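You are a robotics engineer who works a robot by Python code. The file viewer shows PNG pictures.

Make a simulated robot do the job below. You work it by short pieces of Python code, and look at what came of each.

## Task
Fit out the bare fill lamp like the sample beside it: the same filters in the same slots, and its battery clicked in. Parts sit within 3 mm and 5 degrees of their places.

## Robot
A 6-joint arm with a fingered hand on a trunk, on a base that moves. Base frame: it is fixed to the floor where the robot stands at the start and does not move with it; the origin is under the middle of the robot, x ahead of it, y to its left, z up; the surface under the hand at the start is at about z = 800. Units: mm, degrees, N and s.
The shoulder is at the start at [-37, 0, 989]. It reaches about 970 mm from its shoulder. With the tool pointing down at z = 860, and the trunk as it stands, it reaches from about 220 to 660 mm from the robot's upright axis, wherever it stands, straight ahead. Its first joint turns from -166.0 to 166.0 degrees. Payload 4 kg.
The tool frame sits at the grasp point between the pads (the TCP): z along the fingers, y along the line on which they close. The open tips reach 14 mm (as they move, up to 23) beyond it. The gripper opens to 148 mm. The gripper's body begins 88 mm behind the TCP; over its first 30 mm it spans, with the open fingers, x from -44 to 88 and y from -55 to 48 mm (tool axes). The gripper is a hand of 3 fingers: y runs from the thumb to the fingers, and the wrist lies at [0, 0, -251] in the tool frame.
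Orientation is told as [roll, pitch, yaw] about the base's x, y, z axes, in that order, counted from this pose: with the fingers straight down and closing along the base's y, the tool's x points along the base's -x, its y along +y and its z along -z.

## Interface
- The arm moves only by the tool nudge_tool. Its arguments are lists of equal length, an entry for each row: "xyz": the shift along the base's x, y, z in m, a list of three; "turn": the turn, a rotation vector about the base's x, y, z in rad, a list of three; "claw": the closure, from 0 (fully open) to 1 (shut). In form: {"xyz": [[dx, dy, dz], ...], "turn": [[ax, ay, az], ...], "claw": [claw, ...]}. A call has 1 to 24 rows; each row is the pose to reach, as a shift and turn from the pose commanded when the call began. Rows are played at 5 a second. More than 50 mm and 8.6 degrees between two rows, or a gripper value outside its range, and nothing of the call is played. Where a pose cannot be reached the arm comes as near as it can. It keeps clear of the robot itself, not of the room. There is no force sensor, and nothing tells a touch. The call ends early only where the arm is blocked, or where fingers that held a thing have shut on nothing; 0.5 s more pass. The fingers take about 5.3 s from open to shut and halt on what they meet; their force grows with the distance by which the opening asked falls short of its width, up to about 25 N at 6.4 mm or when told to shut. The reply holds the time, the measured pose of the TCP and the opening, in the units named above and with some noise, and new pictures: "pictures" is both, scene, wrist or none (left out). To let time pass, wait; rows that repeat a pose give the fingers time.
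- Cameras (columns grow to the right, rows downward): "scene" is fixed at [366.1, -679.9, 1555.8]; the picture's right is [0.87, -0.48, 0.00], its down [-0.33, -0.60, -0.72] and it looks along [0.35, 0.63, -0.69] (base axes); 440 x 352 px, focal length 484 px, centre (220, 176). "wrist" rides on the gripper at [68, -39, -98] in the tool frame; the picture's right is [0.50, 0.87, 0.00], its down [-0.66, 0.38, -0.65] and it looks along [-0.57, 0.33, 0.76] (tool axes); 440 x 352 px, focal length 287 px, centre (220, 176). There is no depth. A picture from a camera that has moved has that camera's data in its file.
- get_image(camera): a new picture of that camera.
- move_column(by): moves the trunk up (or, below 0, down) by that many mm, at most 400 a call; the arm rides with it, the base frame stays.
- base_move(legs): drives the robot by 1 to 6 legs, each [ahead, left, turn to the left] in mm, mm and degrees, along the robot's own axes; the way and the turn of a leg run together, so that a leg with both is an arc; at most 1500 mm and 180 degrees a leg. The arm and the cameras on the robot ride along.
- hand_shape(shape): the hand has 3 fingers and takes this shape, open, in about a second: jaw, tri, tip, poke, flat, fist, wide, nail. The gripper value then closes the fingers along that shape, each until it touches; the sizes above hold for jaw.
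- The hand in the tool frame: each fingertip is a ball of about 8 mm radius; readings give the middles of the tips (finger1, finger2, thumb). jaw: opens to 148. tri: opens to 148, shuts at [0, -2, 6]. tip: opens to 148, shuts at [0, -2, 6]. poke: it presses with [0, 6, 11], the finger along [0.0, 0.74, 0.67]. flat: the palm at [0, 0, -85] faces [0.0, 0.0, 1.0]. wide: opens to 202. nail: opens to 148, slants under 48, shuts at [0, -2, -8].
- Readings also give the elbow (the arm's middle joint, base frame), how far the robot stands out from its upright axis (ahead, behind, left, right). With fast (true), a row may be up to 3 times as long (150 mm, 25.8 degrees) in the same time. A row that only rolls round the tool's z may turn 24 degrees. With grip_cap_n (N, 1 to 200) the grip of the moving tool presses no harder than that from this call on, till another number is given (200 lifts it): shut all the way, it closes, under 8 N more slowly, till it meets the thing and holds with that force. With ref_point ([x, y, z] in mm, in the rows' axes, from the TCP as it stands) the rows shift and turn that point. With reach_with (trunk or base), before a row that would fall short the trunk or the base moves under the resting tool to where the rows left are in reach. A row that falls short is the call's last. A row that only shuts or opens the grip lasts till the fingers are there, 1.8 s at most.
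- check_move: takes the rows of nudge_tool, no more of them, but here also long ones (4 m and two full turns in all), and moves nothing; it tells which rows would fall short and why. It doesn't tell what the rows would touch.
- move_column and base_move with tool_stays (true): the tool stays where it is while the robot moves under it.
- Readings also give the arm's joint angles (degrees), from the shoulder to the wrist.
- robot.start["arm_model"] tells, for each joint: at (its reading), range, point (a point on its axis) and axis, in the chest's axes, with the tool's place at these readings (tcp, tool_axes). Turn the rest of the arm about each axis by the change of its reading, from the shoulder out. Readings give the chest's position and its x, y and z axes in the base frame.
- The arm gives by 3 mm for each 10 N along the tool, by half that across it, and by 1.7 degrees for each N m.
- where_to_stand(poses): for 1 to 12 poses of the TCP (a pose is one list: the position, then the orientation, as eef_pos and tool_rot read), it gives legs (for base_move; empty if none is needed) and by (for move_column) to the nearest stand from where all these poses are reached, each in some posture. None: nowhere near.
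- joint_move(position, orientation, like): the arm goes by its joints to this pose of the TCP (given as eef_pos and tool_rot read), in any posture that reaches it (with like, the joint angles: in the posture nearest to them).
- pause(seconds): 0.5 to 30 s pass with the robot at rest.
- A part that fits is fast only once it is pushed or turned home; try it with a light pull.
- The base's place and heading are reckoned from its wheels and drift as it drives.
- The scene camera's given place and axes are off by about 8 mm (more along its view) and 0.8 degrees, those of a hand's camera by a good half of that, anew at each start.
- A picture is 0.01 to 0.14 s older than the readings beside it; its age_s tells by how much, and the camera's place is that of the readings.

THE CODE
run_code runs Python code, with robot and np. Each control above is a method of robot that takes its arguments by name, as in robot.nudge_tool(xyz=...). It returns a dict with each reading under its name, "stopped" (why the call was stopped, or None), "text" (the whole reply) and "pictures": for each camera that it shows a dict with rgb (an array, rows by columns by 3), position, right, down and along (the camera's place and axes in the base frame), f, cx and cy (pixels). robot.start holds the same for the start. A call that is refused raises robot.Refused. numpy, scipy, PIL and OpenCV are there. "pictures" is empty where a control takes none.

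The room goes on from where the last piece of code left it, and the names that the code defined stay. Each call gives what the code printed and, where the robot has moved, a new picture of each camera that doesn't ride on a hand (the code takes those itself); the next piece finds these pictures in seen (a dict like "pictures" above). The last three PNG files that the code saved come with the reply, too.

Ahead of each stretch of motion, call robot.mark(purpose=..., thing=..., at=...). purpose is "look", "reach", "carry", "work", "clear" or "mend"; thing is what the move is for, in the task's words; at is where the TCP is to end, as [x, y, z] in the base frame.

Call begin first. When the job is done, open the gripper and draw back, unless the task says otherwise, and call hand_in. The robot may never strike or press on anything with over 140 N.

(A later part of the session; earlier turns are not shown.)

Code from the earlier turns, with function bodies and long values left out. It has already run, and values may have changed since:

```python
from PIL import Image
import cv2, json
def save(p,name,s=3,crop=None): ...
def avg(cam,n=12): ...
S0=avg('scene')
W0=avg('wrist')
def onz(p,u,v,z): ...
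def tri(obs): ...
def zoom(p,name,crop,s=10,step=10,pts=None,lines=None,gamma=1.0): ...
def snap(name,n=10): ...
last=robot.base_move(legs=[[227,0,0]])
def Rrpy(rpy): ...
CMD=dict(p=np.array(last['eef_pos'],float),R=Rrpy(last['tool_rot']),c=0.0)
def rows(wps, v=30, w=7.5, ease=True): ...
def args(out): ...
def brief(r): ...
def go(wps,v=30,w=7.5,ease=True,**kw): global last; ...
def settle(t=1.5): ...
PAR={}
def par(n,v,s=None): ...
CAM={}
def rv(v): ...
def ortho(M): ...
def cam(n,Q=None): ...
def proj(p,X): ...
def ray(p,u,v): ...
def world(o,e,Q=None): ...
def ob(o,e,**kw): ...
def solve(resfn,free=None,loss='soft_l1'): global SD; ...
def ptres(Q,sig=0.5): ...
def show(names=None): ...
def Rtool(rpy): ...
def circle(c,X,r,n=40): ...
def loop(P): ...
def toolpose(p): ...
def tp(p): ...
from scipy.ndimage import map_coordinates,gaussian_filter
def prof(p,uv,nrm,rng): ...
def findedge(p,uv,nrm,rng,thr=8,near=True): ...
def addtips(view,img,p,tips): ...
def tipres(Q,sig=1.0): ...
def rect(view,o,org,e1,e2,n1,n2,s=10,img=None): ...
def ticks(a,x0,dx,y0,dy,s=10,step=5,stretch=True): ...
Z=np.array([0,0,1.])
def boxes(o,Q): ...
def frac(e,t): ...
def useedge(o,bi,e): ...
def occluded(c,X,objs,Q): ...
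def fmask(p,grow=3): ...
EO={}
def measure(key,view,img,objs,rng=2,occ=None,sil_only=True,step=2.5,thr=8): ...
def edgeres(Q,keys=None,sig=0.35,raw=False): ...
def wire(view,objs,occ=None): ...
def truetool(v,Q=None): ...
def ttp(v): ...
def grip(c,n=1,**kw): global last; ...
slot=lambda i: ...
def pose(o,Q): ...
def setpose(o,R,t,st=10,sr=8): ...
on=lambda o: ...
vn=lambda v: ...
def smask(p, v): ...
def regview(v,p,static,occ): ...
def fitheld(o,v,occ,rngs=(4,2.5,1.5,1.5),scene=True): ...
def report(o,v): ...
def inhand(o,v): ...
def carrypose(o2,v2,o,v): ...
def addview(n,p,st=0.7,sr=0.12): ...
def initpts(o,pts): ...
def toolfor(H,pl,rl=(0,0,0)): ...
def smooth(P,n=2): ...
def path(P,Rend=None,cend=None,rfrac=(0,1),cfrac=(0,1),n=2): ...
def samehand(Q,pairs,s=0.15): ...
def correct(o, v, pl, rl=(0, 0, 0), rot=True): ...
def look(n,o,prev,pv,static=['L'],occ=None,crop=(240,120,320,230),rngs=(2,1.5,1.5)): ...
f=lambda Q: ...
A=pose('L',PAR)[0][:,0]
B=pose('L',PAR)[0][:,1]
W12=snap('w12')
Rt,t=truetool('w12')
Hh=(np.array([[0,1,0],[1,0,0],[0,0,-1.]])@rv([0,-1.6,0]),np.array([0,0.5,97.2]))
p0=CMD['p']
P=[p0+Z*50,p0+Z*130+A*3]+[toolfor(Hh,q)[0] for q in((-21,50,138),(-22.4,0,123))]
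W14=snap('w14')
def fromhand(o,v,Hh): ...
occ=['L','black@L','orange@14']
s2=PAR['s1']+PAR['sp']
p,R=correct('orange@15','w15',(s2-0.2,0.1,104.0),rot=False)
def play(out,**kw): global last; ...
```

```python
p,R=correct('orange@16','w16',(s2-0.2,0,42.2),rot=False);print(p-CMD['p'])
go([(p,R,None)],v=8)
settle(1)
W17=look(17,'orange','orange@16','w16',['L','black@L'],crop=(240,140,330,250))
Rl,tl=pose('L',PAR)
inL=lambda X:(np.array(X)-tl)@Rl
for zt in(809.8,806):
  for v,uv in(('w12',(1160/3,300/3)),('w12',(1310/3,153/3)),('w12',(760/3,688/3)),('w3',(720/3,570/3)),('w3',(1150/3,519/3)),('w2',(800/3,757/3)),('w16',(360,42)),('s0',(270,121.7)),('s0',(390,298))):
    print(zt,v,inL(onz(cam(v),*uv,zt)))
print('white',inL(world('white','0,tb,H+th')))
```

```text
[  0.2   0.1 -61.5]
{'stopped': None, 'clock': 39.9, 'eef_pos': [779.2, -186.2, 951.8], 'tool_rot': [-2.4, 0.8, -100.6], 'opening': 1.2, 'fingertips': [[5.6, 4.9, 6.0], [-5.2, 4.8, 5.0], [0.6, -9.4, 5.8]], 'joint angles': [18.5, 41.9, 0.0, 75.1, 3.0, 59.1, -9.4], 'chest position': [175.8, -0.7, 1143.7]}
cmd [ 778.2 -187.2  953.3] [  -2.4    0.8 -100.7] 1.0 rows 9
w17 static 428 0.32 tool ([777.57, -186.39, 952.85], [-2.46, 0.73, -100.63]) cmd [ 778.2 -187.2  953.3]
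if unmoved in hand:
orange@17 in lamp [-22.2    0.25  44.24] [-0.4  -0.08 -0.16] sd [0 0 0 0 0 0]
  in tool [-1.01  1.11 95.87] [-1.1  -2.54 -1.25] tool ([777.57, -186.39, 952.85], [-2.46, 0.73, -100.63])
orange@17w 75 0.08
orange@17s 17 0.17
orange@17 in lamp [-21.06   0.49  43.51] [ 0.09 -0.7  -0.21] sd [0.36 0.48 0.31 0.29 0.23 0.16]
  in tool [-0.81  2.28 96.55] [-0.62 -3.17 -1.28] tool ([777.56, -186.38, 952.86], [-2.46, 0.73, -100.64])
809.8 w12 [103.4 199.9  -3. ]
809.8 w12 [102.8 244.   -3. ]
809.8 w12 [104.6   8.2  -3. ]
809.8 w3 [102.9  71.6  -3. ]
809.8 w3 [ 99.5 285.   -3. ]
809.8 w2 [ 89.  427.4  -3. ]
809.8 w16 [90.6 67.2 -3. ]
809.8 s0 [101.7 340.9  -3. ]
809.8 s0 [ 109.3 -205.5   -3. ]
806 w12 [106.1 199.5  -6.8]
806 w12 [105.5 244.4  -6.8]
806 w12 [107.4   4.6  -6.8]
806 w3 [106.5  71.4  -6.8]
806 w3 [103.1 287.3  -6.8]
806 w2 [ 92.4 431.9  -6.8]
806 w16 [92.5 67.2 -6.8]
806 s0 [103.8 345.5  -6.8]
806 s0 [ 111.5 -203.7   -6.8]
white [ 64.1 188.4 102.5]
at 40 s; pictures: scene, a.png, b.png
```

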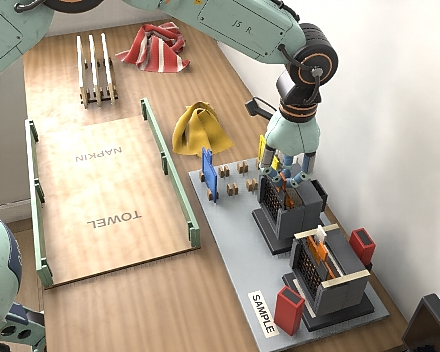

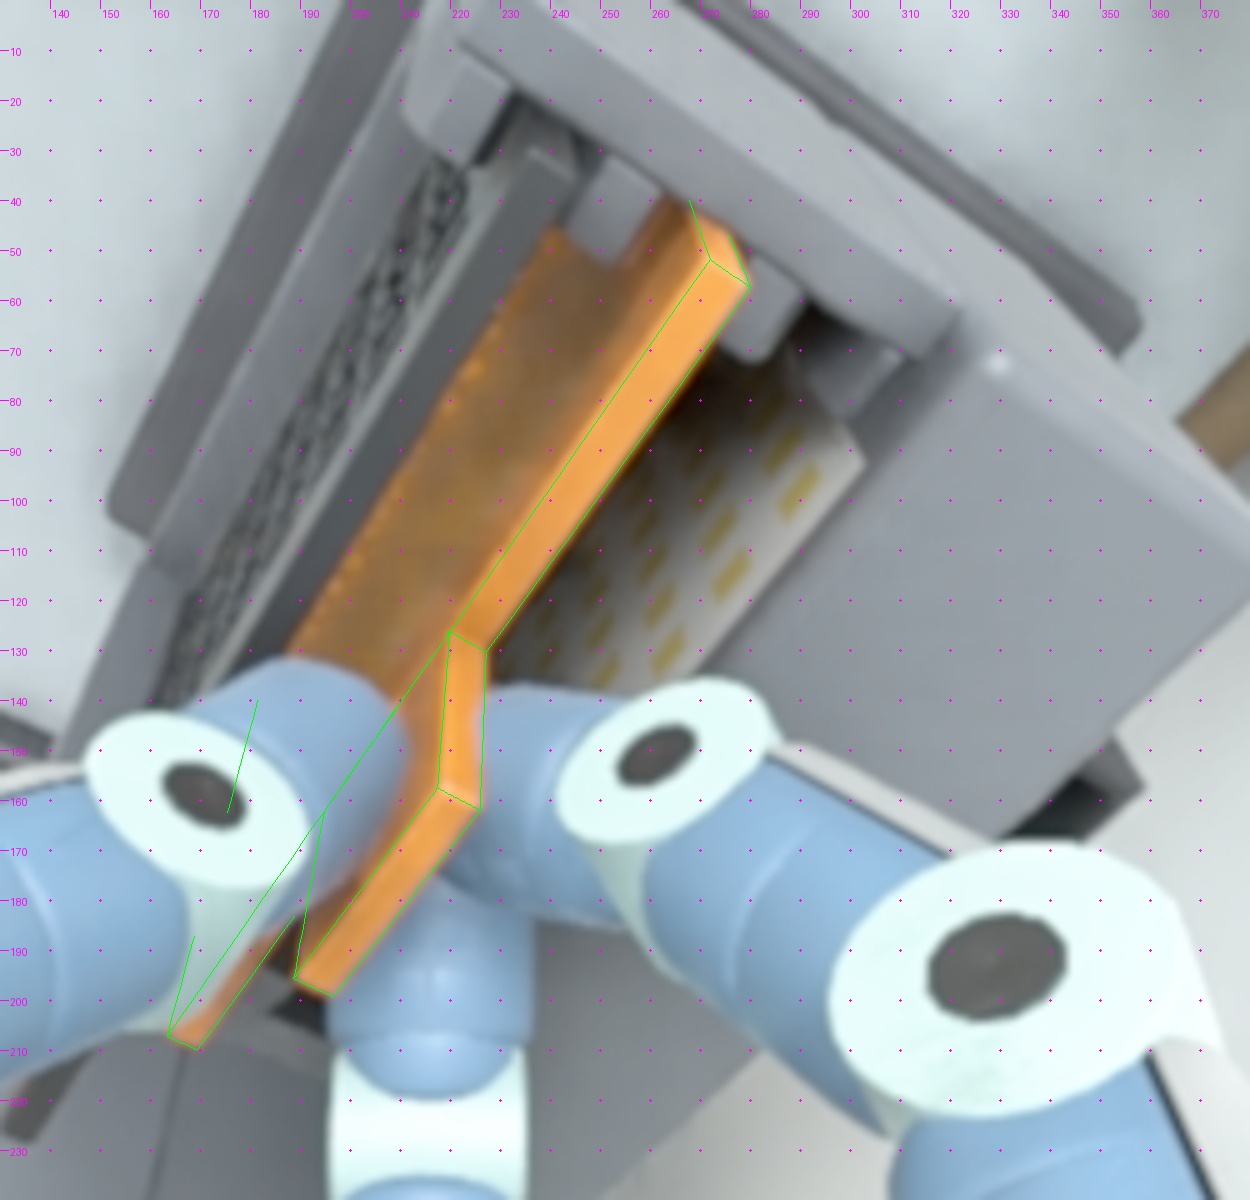

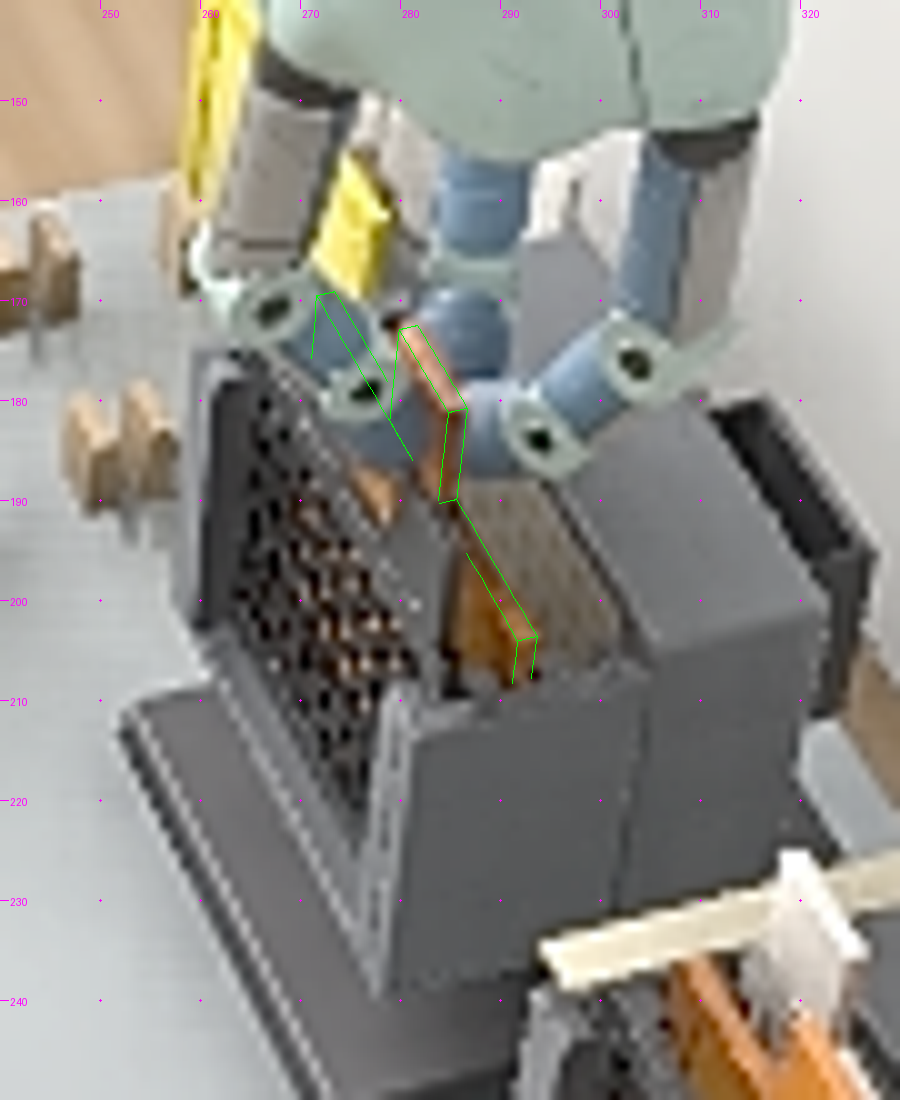

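```python
def st(p,crop):
    a=p['rgb'].astype(float);c=a[crop[1]:crop[3],crop[0]:crop[2]];lo,hi=np.percentile(c,1),np.percentile(c,99)
    return np.clip((a-lo)/(hi-lo)*255,0,255).astype(np.uint8)
c=(165,0,235,50);zoom(st(S0,c),'a.png',c,14)
c=(300,315,385,352);zoom(st(W0,c),'b.png',c,14)
zoom(W17['scene'],'c.png',(230,0,360,200),7,gamma=0.8)
```

```text
at 40 s; pictures: a.png, b.png, c.png
```

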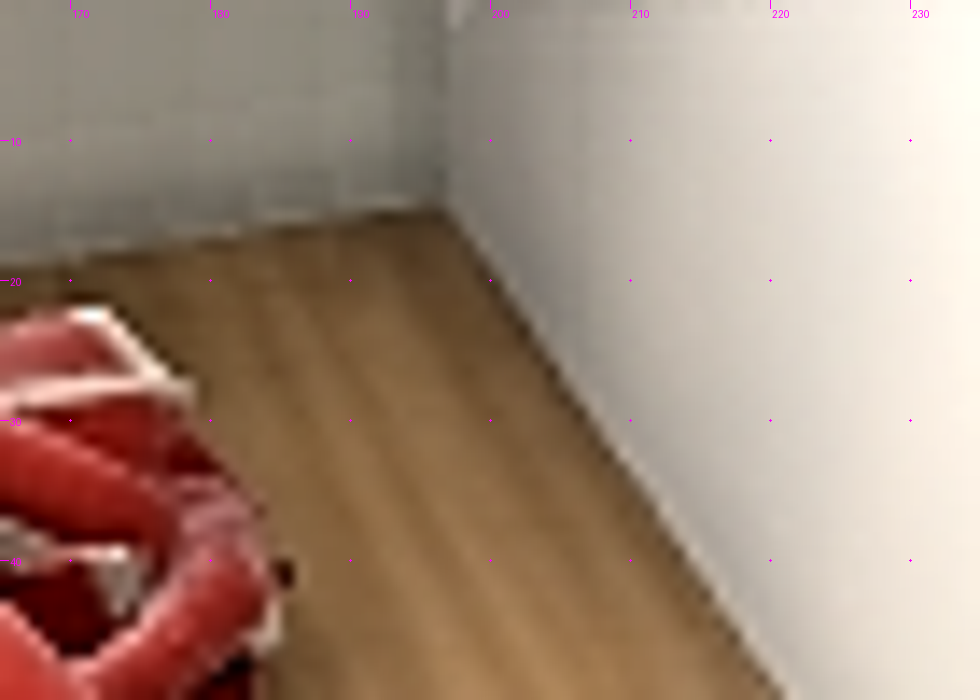

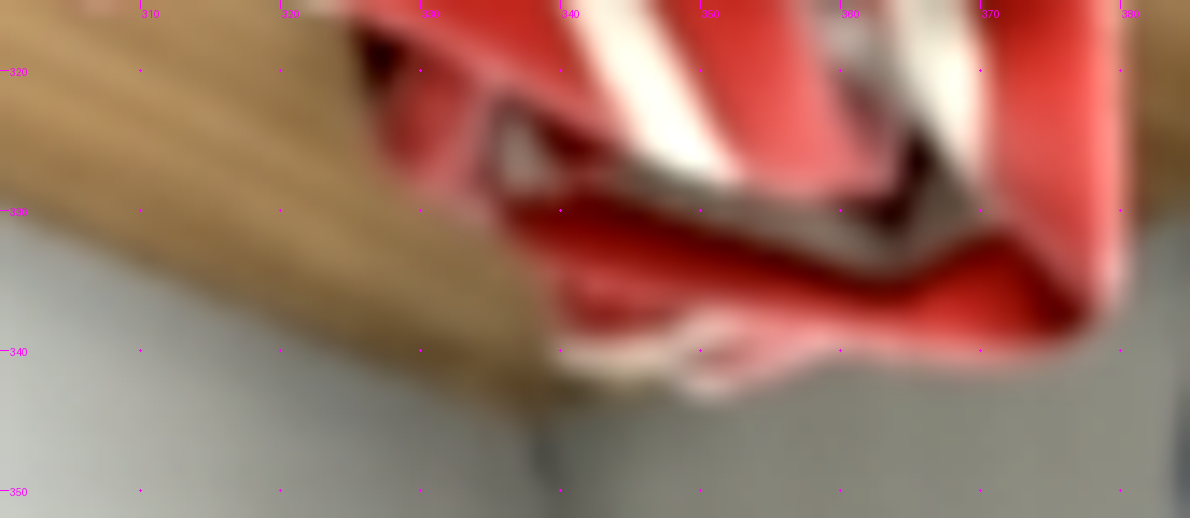

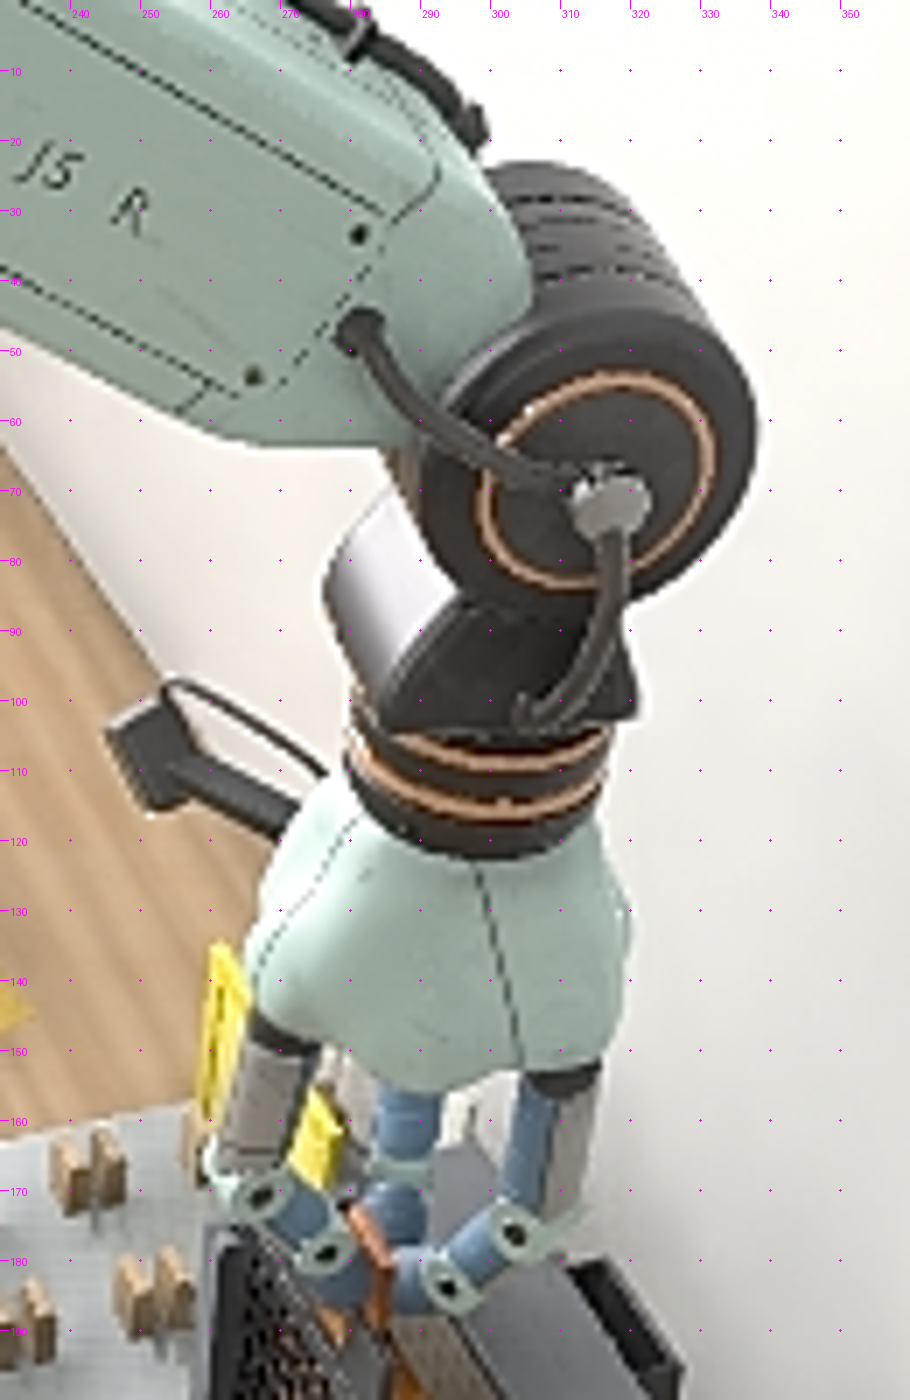

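```python
def wallimg(v,a0,b0=330,nb=480,z0=160,nz=150):
    c=cam(v);p=CAM[v];g=p['rgb'].astype(np.float32).mean(2)
    sat=p['rgb'].max(2).astype(int)-p['rgb'].min(2)
    gr=np.hypot(*np.gradient(gaussian_filter(g,1)))
    ok=((sat<14)&(g>120)&(g<250)&(gr<1.5)).astype(np.uint8);ok=cv2.erode(ok,np.ones((9,9),np.uint8),borderValue=0).astype(np.float32)
    Bb,Zz=np.meshgrid(b0-np.arange(nb),z0-np.arange(nz));X=tl+np.stack([np.full(Bb.shape,a0),Bb,Zz],-1)@Rl.T
    U=proj(c,X).astype(np.float32)-.5
    I=cv2.remap(g,U[...,0],U[...,1],cv2.INTER_LINEAR);M=cv2.remap(ok,U[...,0],U[...,1],cv2.INTER_LINEAR)>0.99
    M&=((X-c['position'])@c['along']>30)
    Mf=M.astype(float);hp=gaussian_filter(I*Mf,1.5)/(gaussian_filter(Mf,1.5)+1e-6)-gaussian_filter(I*Mf,5)/(gaussian_filter(Mf,5)+1e-6)
    M2=gaussian_filter(Mf,5)>0.97
    return hp*M2,M2
As=np.arange(90,150,4)
for v1,v2 in(('w2','w3'),('w3','w4'),('w3','w12'),('w4','w12'),('w3','w8'),('w7','w14'),('w12','w14'),('w2','w14')):
    o=[]
    for a0 in As:
        I,M=wallimg(v1,a0);J,N=wallimg(v2,a0);k=M&N
        o.append(np.corrcoef(I[k],J[k])[0,1] if k.sum()>200 else 0)
    print(v1,v2,k.sum(),(np.array(o)*100).round().astype(int))
print(As)
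Image.fromarray(np.clip(np.vstack([wallimg(v,106)[0] for v in('w2','w3','w4','w12','w14')])*120+128,0,255).astype(np.uint8)).resize((960,1500)).save('a.png')
print([inL(onz(cam('s0'),*uv,0)) for uv in((1,224),(30,218.3))],[inL(onz(cam('s0'),*uv,808)) for uv in((196.5,14.7),(170,18.5),(60,35.5))])
```

```text
w2 w3 17621 [15 16 17 17 16 15 14 14 14 12 10  8  6  3  0]
w3 w4 7209 [ 15  16  13  11  13  16  20  21  19  16  11   5  -1  -7 -12]
w3 w12 908 [  4   4 -13 -30 -23   9  32  27   6  -8  -2  21  45  58  42]
w4 w12 3796 [15 16 19 22 25 27 26 25 22 20 21 23 26 28 28]
w3 w8 557 [  3  18  26  30  18   6  13   7  19  31  34  23  13   0 -17]
w7 w14 127 [  3 -10 -13 -14  -7 -12 -25 -23  -3  25  49  52   0   0   0]
w12 w14 2605 [-23   7   6   2 -10   6  24  38  55  50  20 -10 -27 -23  -8]
w2 w14 4923 [ 6  9 12 11 11 15 20 25 26 24 20 13  6 -1 -4]
[ 90  94  98 102 106 110 114 118 122 126 130 134 138 142 146]
[array([-795.3, 1005.4, -812.8]), array([-677. , 1001.2, -812.8])] [array([ 91.4, 994.8,  -4.8]), array([ -3.6, 994.3,  -4.8]), array([-373.8,  983.8,   -4.8])]
at 40 s; pictures: a.png
```

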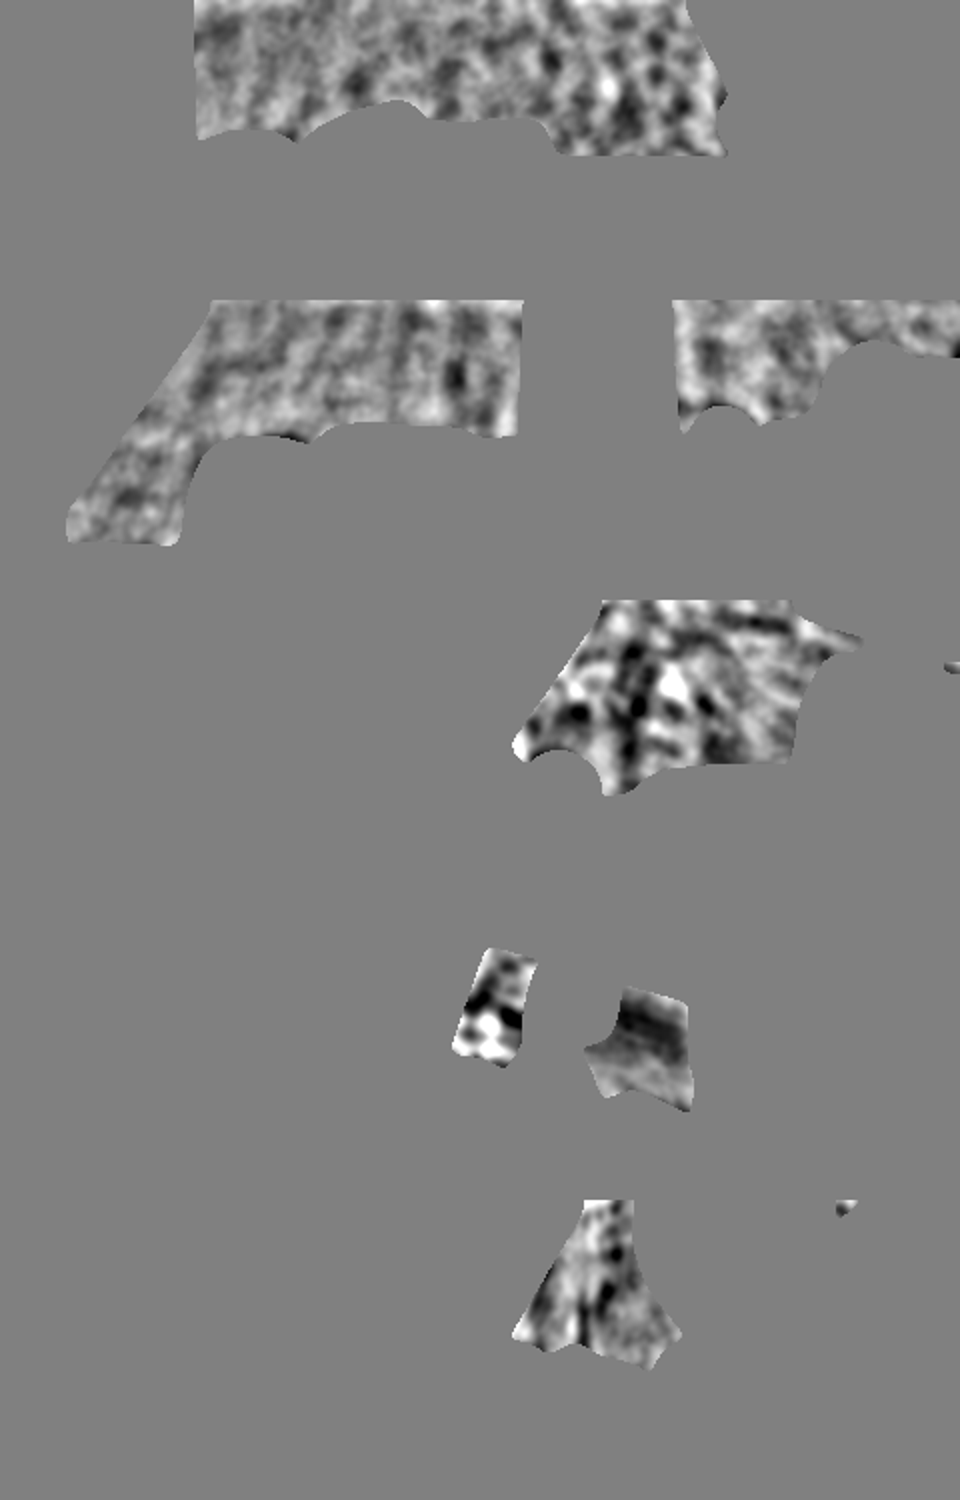

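```python
robot.mark(purpose='clear',thing='orange filter',at=[float(x) for x in CMD['p']+Z*35])
grip(0.79,1)
g=np.array([PAR['whitex'],PAR['whitey'],0])+PAR['tb']*B+0.5*A; print(g,inL(g))
robot.mark(purpose='reach',thing='white filter',at=[float(g[0]),float(g[1]),910.5])
p=CMD['p']
go(path([p+Z*45,p+Z*48+B*80+A*30,g+Z*980-A*8,g+Z*942-A*1],[2.5,0,-101.7],rfrac=(0.15,0.7)),v=22)
settle(1)
W18=snap('w18');addview('w18',W18); save(W18,'w.png',3)
setpose('orange@L',Rl,tl+Rl@[s2,0,43],3,0.5)
ST=['L','blue','yellow','white'];occ=ST+['black@L','orange@L']
regview('w18',W18,ST,occ);fitheld('orange@L','w18',occ,(2,1.5))
solve(lambda Q:edgeres(Q,['w18','w12','w7','w3','w2','s0']),vn('w18')+['white'+k for k in('x','y','yaw','tilt')]);show()
Rt,t=truetool('w18');print(Rt.T@(world('white','0,tb,H+th')-t),ttp('w18'))
zoom(W18['scene'],'b.png',(235,50,345,250),6,lines=wire('s0',['orange@L'],occ),gamma=0.7)
```

```text
{'stopped': None, 'clock': 41.2, 'eef_pos': [779.1, -186.1, 952.0], 'tool_rot': [-2.4, 0.8, -100.6], 'opening': 31.9, 'fingertips': [[19.4, 11.7, 6.2], [-19.8, 12.3, 6.4], [0.1, -23.5, 6.2]], 'joint angles': [18.5, 41.8, 0.0, 75.2, 3.0, 59.1, -9.4], 'chest position': [175.8, -0.7, 1143.7]}
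[893.5 -18.1   0. ] [  60.2  188.4 -812.8]
{'stopped': None, 'clock': 44.5, 'eef_pos': [892.7, -17.0, 939.5], 'tool_rot': [2.4, 0.1, -101.5], 'opening': 31.9, 'fingertips': [[19.4, 11.7, 6.2], [-19.8, 12.3, 6.4], [-0.1, -22.3, 6.1]], 'joint angles': [1.3, 53.8, 0.0, 52.7, -0.2, 64.4, 10.3], 'chest position': [175.8, -0.7, 1143.8]}
cmd [892.5 -17.9 942. ] [   2.5    0.  -101.7] 0.79 rows 14
w18 static 264 0.42 tool ([890.47, -18.19, 941.2], [2.2, -0.04, -101.4]) cmd [892.5 -17.9 942. ]
Traceback (most recent call last):
  File "code39", line 12, in <module>
    regview('w18',W18,ST,occ);fitheld('orange@L','w18',occ,(2,1.5))
                              ~~~~~~~^^^^^^^^^^^^^^^^^^^^^^^^^^^^^^
  File "code23", line 32, in fitheld
    for k in keys[1:]: r=edgeres(PAR,[k],raw=True);print(k,len(r),np.median(np.abs(r)).round(2))
                         ~~~~~~~^^^^^^^^^^^^^^^^^^
  File "code19", line 80, in edgeres
    return np.concatenate(out)
           ~~~~~~~~~~~~~~^^^^^
ValueError: need at least one array to concatenate
at 44 s; pictures: scene, w.png
```

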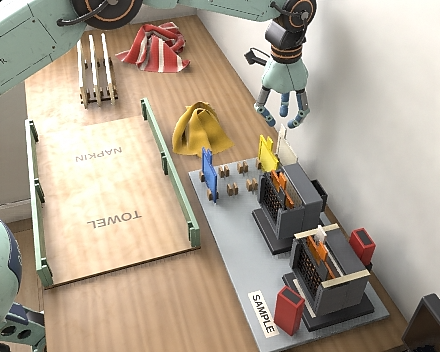

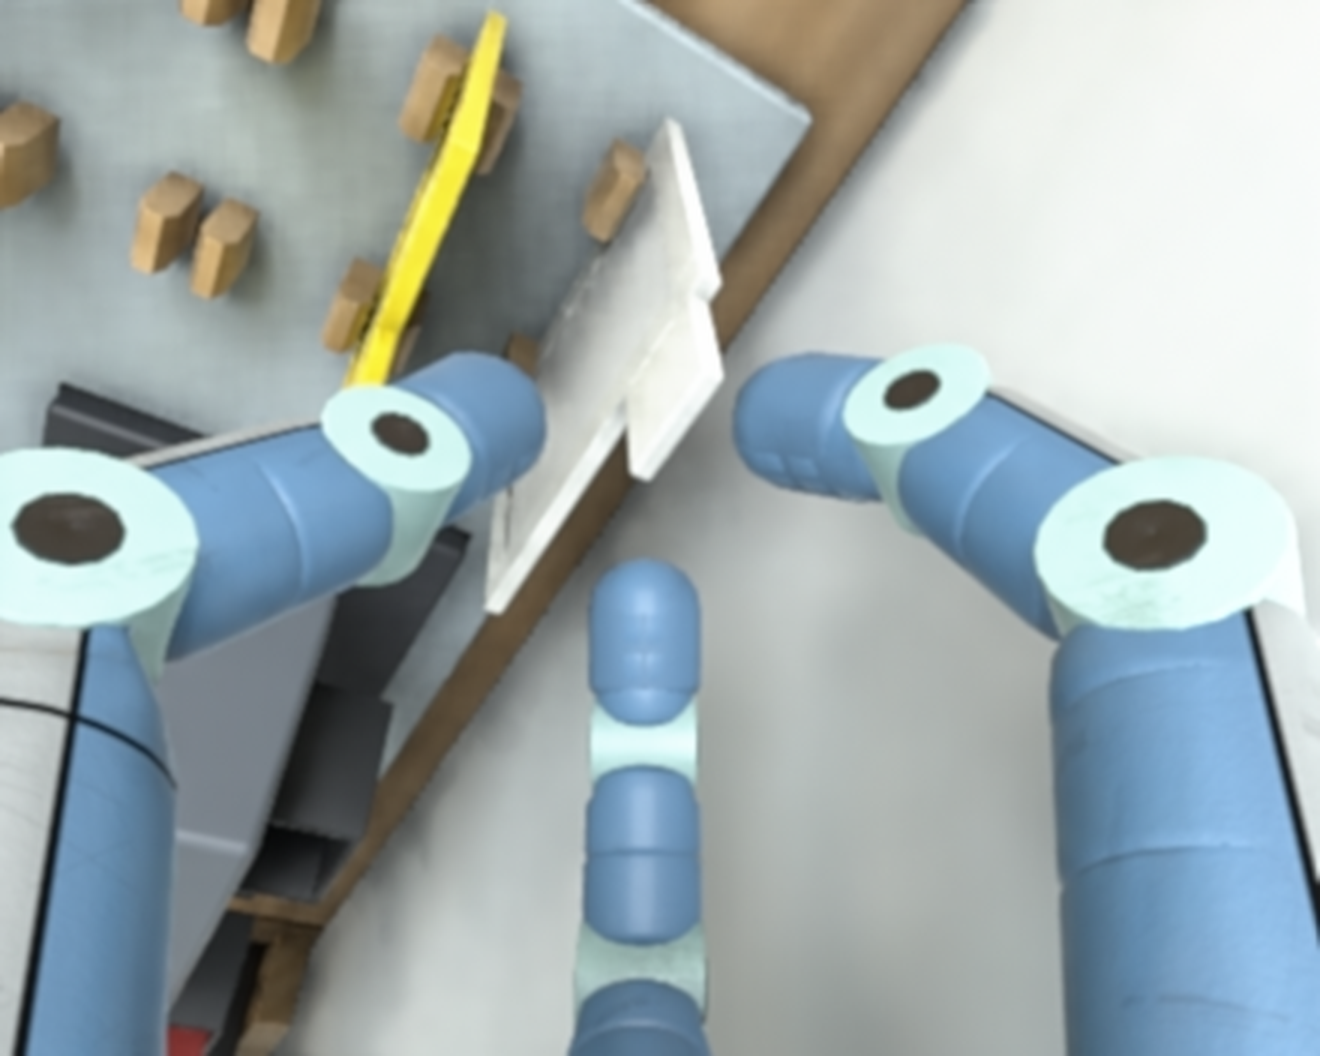

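```python
for k in list(EO):
    if not EO[k]: del EO[k]
GK=['s0','w0','w2','w3','w4','w5','w7','w8','w9','w10','w11','w12','w14','w15','w16','w17','w18']
for rng in(2,1.5):
    measure('w18','w18',W18,ST,rng,occ=occ);measure('w12','w12',W12,ST+['orange'],rng,occ=ST+['orange','black@L'])
    for v,o in(('w14','orange@14'),('w15','orange@15'),('w16','orange@16'),('w17','orange@17')): measure(v,v,CAM[v],['L'],rng,occ=['L','black@L',o])
    free=[n for n in PAR if '@' not in n and not n.startswith('w13') and n not in('Sx','Sy','Syaw')]
    solve(lambda Q:np.concatenate([ptres(Q,1.0),tipres(Q),edgeres(Q,GK)]),free)
show([n for n in SD if '_' not in n])
print({k:np.median(np.abs(edgeres(PAR,[k],raw=True))).round(2) for k in GK})
for v in GK[6:]: print(v,ttp(v),np.array(ttp(v)[0])-CAM[v]['cmd']['p'],np.array(CAM[v]['last']['eef_pos'])-CAM[v]['cmd']['p'])
Rt,t=truetool('w18');print(Rt.T@(world('white','0,tb,H+th')-t),ttp('w18'))
zoom(W18,'a.png',(0,0,300,352),4,lines=wire('w18',ST,occ),gamma=0.8)
zoom(W18['scene'],'b.png',(235,50,345,250),6,lines=wire('s0',['orange@L'],occ),gamma=0.7)
```

```text
wt0=2.01±0.23; wr0=-0.21±0.04; st0=-1.19±1.54; sr0=0.12±0.09; wt1=-4.58±0.34; wr1=0.24±0.08; st1=-1.74±1.31; sr1=0.35±0.10; wt2=7.76±0.49; wr2=0.01±0.08; st2=-6.03±1.69; sr2=0.33±0.08; wf=0.002±0.00; sf=-0.000±0.00; wk=0.000±0.00; sk=0.000±0.00; zm=811.07±0.67; Lx=797.42±0.32; Ly=-191.24±0.33; Lyaw=-11.64±0.10; ba0=-55.03±0.18; ba1=68.72±0.24; bw=57.04±0.11; bh=9.86±0.22; d=34.18±0.15; w=54.24±0.09; z0=39.37±0.17; z1=120.30±0.24; z2=113.32±0.23; L=46.55±0.16; zf=42.50±0.50; wi=48.82±0.10; lw=41.10±0.08; lz1=117.98±0.25; db=9.88±0.11; dz=9.34±0.20; dz0=110.32±0.59; da=-1.39±0.14; W=94.96±0.16; H=80.17±0.20; t=3.78±0.04; tw=22.83±0.07; th=23.12±0.08; tb=32.07±0.09; bluex=712.87±0.35; bluey=-13.90±0.31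; blueyaw=-11.54±0.11; bluetilt=1.96±0.06; blackx=756.90±0.35; blacky=-22.77±0.32; blackyaw=-11.67±0.13; blacktilt=1.75±0.07; orangex=800.80±0.36; orangey=-31.97±0.34; orangeyaw=-11.74±0.12; orangetilt=1.83±0.07; yellowx=844.50±0.39; yellowy=-41.07±0.37; yellowyaw=-11.67±0.12; yellowtilt=1.75±0.08; whitex=888.29±0.44; whitey=-49.60±0.42; whiteyaw=-11.67±0.13; whitetilt=1.89±0.10; rtip=8.67±0.26; s1=-36.77±0.15; sp=13.93±0.04; sw=4.59±0.06; wr=42.07±0.08; mw=8.50±1.00
{'s0': np.float64(0.18), 'w0': np.float64(0.28), 'w2': np.float64(0.22), 'w3': np.float64(0.15), 'w4': np.float64(0.14), 'w5': np.float64(0.14), 'w7': np.float64(0.18), 'w8': np.float64(0.14), 'w9': np.float64(0.15), 'w10': np.float64(0.11), 'w11': np.float64(0.11), 'w12': np.float64(0.18), 'w14': np.float64(0.21), 'w15': np.float64(0.18), 'w16': np.float64(0.19), 'w17': np.float64(0.21), 'w18': np.float64(0.22)}
w7 ([753.46, -53.71, 975.55], [-0.04, -0.07, -101.39]) [0.3 0.9 0. ] [ 0.7  1.1 -1.6]
w8 ([755.51, -214.31, 1030.19], [-1.8, 1.97, -101.44]) [ 0.1  0.9 -2.2] [ 0.3  1.3 -2.5]
w9 ([755.6, -216.02, 1023.61], [-2.23, 2.12, -101.52]) [ 0.   0.5 -2.2] [ 0.6  0.  -2.2]
w10 ([756.81, -216.14, 1015.48], [-2.24, 2.18, -101.41]) [ 0.5  0.2 -0.8] [ 1.6 -0.3 -0.5]
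w11 ([757.03, -216.26, 952.24], [-2.26, 2.04, -101.55]) [1.  0.2 0.5] [ 1.1  0.5 -1. ]
w12 ([802.78, -32.09, 942.61], [-2.27, 0.09, -101.43]) [1.1 0.4 0.6] [ 1.4  0.2 -0.4]
w14 ([775.64, -185.03, 1031.58], [-1.68, 0.05, -101.55]) [-0.9  1.3 -1.4] [-0.2  1.2 -1.1]
w15 ([778.62, -188.09, 1023.54], [-2.44, 0.78, -100.68]) [ 0.   0.3 -1.5] [ 1.  -0.5  0.4]
w16 ([777.34, -187.08, 1012.83], [-2.3, 0.81, -100.62]) [-0.6  0.2 -2. ] [-0.1  0.8 -1.9]
w17 ([778.33, -186.88, 952.99], [-2.4, 0.74, -100.6]) [ 0.1  0.3 -0.3] [ 1.   1.  -1.5]
w18 ([890.92, -17.62, 941.46], [2.59, -0.02, -101.49]) [-1.6  0.3 -0.5] [ 0.2  0.9 -2.5]
[ 0.2  6.1 27.4] ([890.92, -17.62, 941.46], [2.59, -0.02, -101.49])
at 44 s; pictures: a.png, b.png
```

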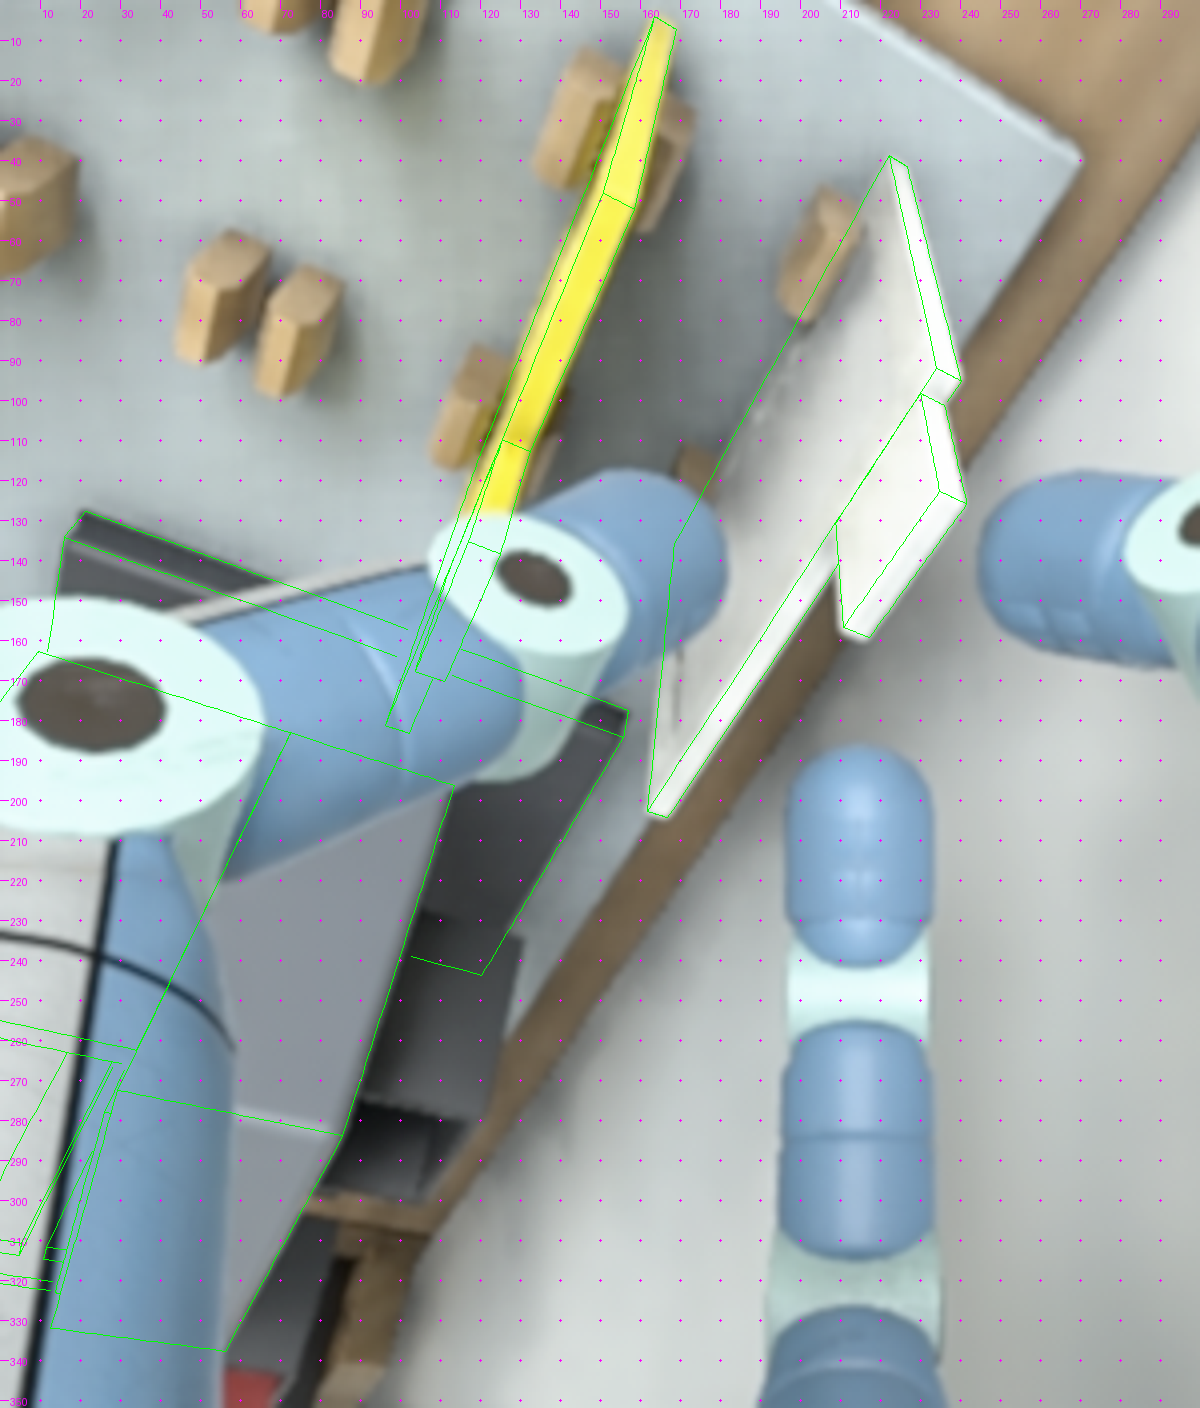

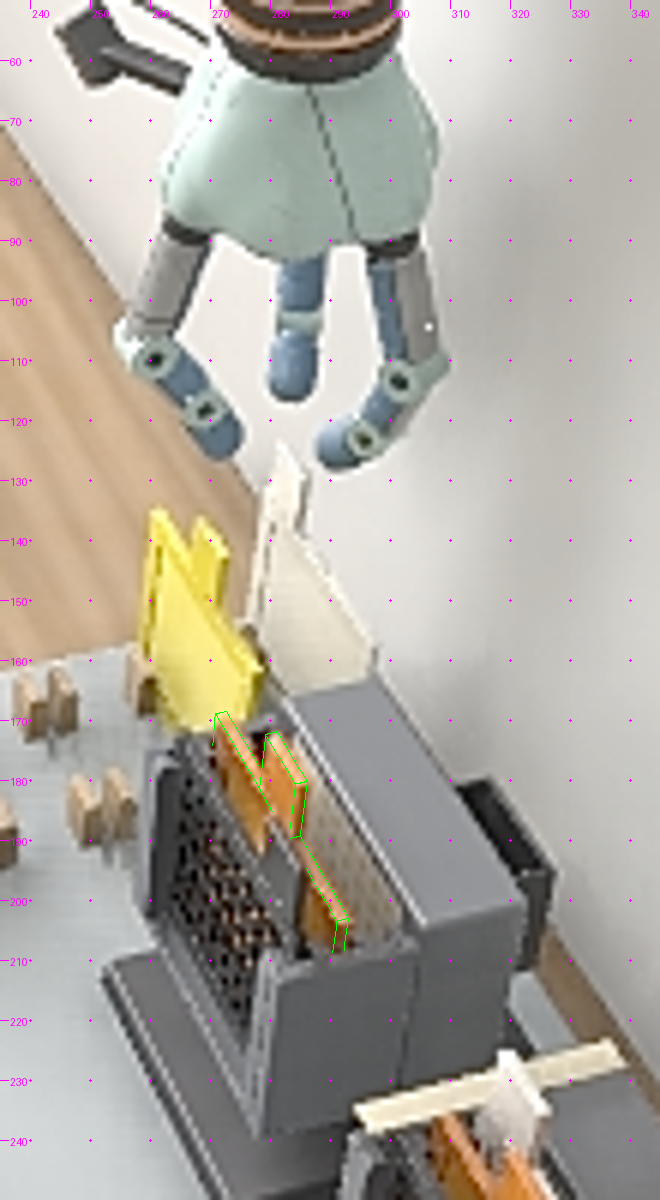

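```python
Rl,tl=pose('L',PAR);A=Rl[:,0];B=Rl[:,1]
s1=PAR['s1'];s2=s1+PAR['sp'];s3=s2+PAR['sp']
setpose('black@L',Rl,tl+Rl@[s1,0,43.5],3,0.5);setpose('orange@L',Rl,tl+Rl@[s2,0,43.5],3,0.5)
p=CMD['p']
go([(p+3.6*A-Z*12,None,None),(p+3.8*A-Z*32,None,None)],v=8)
grip(1.0,1,grip_cap_n=18)
settle(1)
W19=snap('w19');addview('w19',W19); save(W19,'w.png',2)
```

```text
{'stopped': None, 'clock': 46.1, 'eef_pos': [897.6, -18.8, 906.1], 'tool_rot': [2.4, 0.1, -101.5], 'opening': 31.9, 'fingertips': [[19.4, 11.7, 6.2], [-19.8, 12.3, 6.4], [-0.1, -22.3, 6.1]], 'joint angles': [1.3, 57.2, 0.0, 51.2, -0.2, 62.5, 10.3], 'chest position': [175.9, -0.7, 1143.7]}
cmd [896.2 -18.7 910. ] [   2.5    0.  -101.7] 0.79 rows 6
{'stopped': None, 'clock': 48.0, 'eef_pos': [897.5, -18.8, 906.3], 'tool_rot': [2.4, 0.1, -101.5], 'opening': 4.6, 'fingertips': [[6.0, 3.6, 4.7], [-6.8, 3.2, 4.6], [0.2, -10.7, 5.4]], 'joint angles': [1.3, 57.1, 0.0, 51.2, -0.2, 62.5, 10.3], 'chest position': [175.8, -0.7, 1143.7]}
at 48 s; pictures: scene, w.png
```

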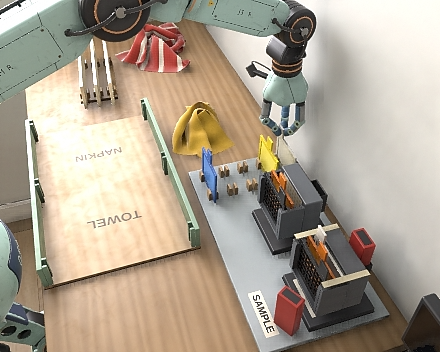

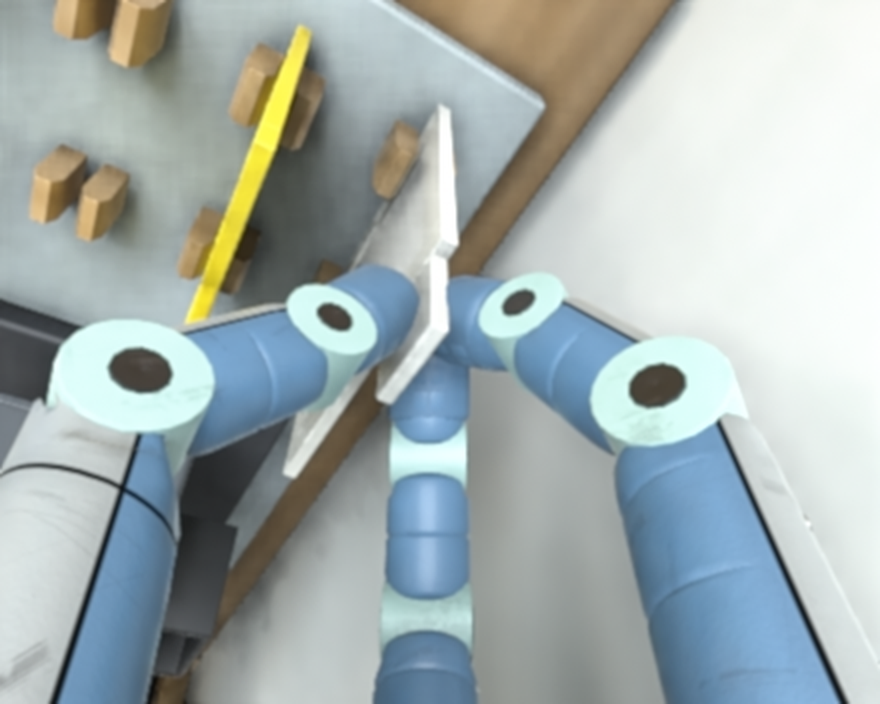

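```python
Hh=(np.array([[0,1,0],[1,0,0],[0,0,-1.]])@rv([0.5,-1.0,0]),np.array([-31,-1.5,96.0]))
p,R=toolfor(Hh,(s3,0,43.5))
robot.mark(purpose='carry',thing='white filter',at=[float(x) for x in p])
p0=CMD['p']
P=[p0+Z*30-A*0.7,p0+Z*60-A*6,p0+Z*128-A*12]+[toolfor(Hh,q)[0] for q in((18,135,141),(-4,55,142),(-8,0,129))]
go(path(P,R,rfrac=(0.42,0.9)),v=18)
settle(1)
W20=snap('w20');addview('w20',W20); save(W20,'w.png',2)
fromhand('white@20','w20',Hh);ST=['L','black@L','orange@L'];occ=ST+['white@20']
regview('w20',W20,['L'],occ);fromhand('white@20','w20',Hh);fitheld('white@20','w20',occ,(6,4,3,2,1.5))
zoom(W20,'a.png',(90,0,340,260),5,lines=wire('w20',['white@20','orange@L'],occ),gamma=0.8)
zoom(W20['scene'],'b.png',(245,110,325,220),10,lines=wire('s0',['white@20'],occ),gamma=0.8)
```

```text
{'stopped': None, 'clock': 52.0, 'eef_pos': [799.4, -158.6, 1032.8], 'tool_rot': [-1.1, -0.5, -101.5], 'opening': 4.2, 'fingertips': [[6.0, 3.6, 4.7], [-6.8, 3.2, 4.6], [0.2, -10.7, 5.4]], 'joint angles': [15.3, 37.4, 0.0, 69.1, 1.4, 68.2, -4.3], 'chest position': [175.8, -0.7, 1143.7]}
cmd [ 799.1 -159.1 1035.8] [  -1.    -0.5 -101.6] 1.0 rows 18
w20 static 220 0.26 tool ([798.44, -159.07, 1034.01], [-1.22, -0.42, -101.33]) cmd [ 799.1 -159.1 1035.8]
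white@20w 110 0.23
white@20s 75 0.26
white@20 in lamp [ -8.85  -0.69 125.99] [ 0.32 -0.13 -0.33] sd [0.14 0.32 0.37 0.23 0.11 0.11]
  in tool [-31.62  -1.36  97.01] [ 0.72 -1.29 -0.64] tool ([798.22, -159.12, 1033.8], [-1.16, -0.4, -101.33])
at 52 s; pictures: scene, w.png, a.png, b.png
```

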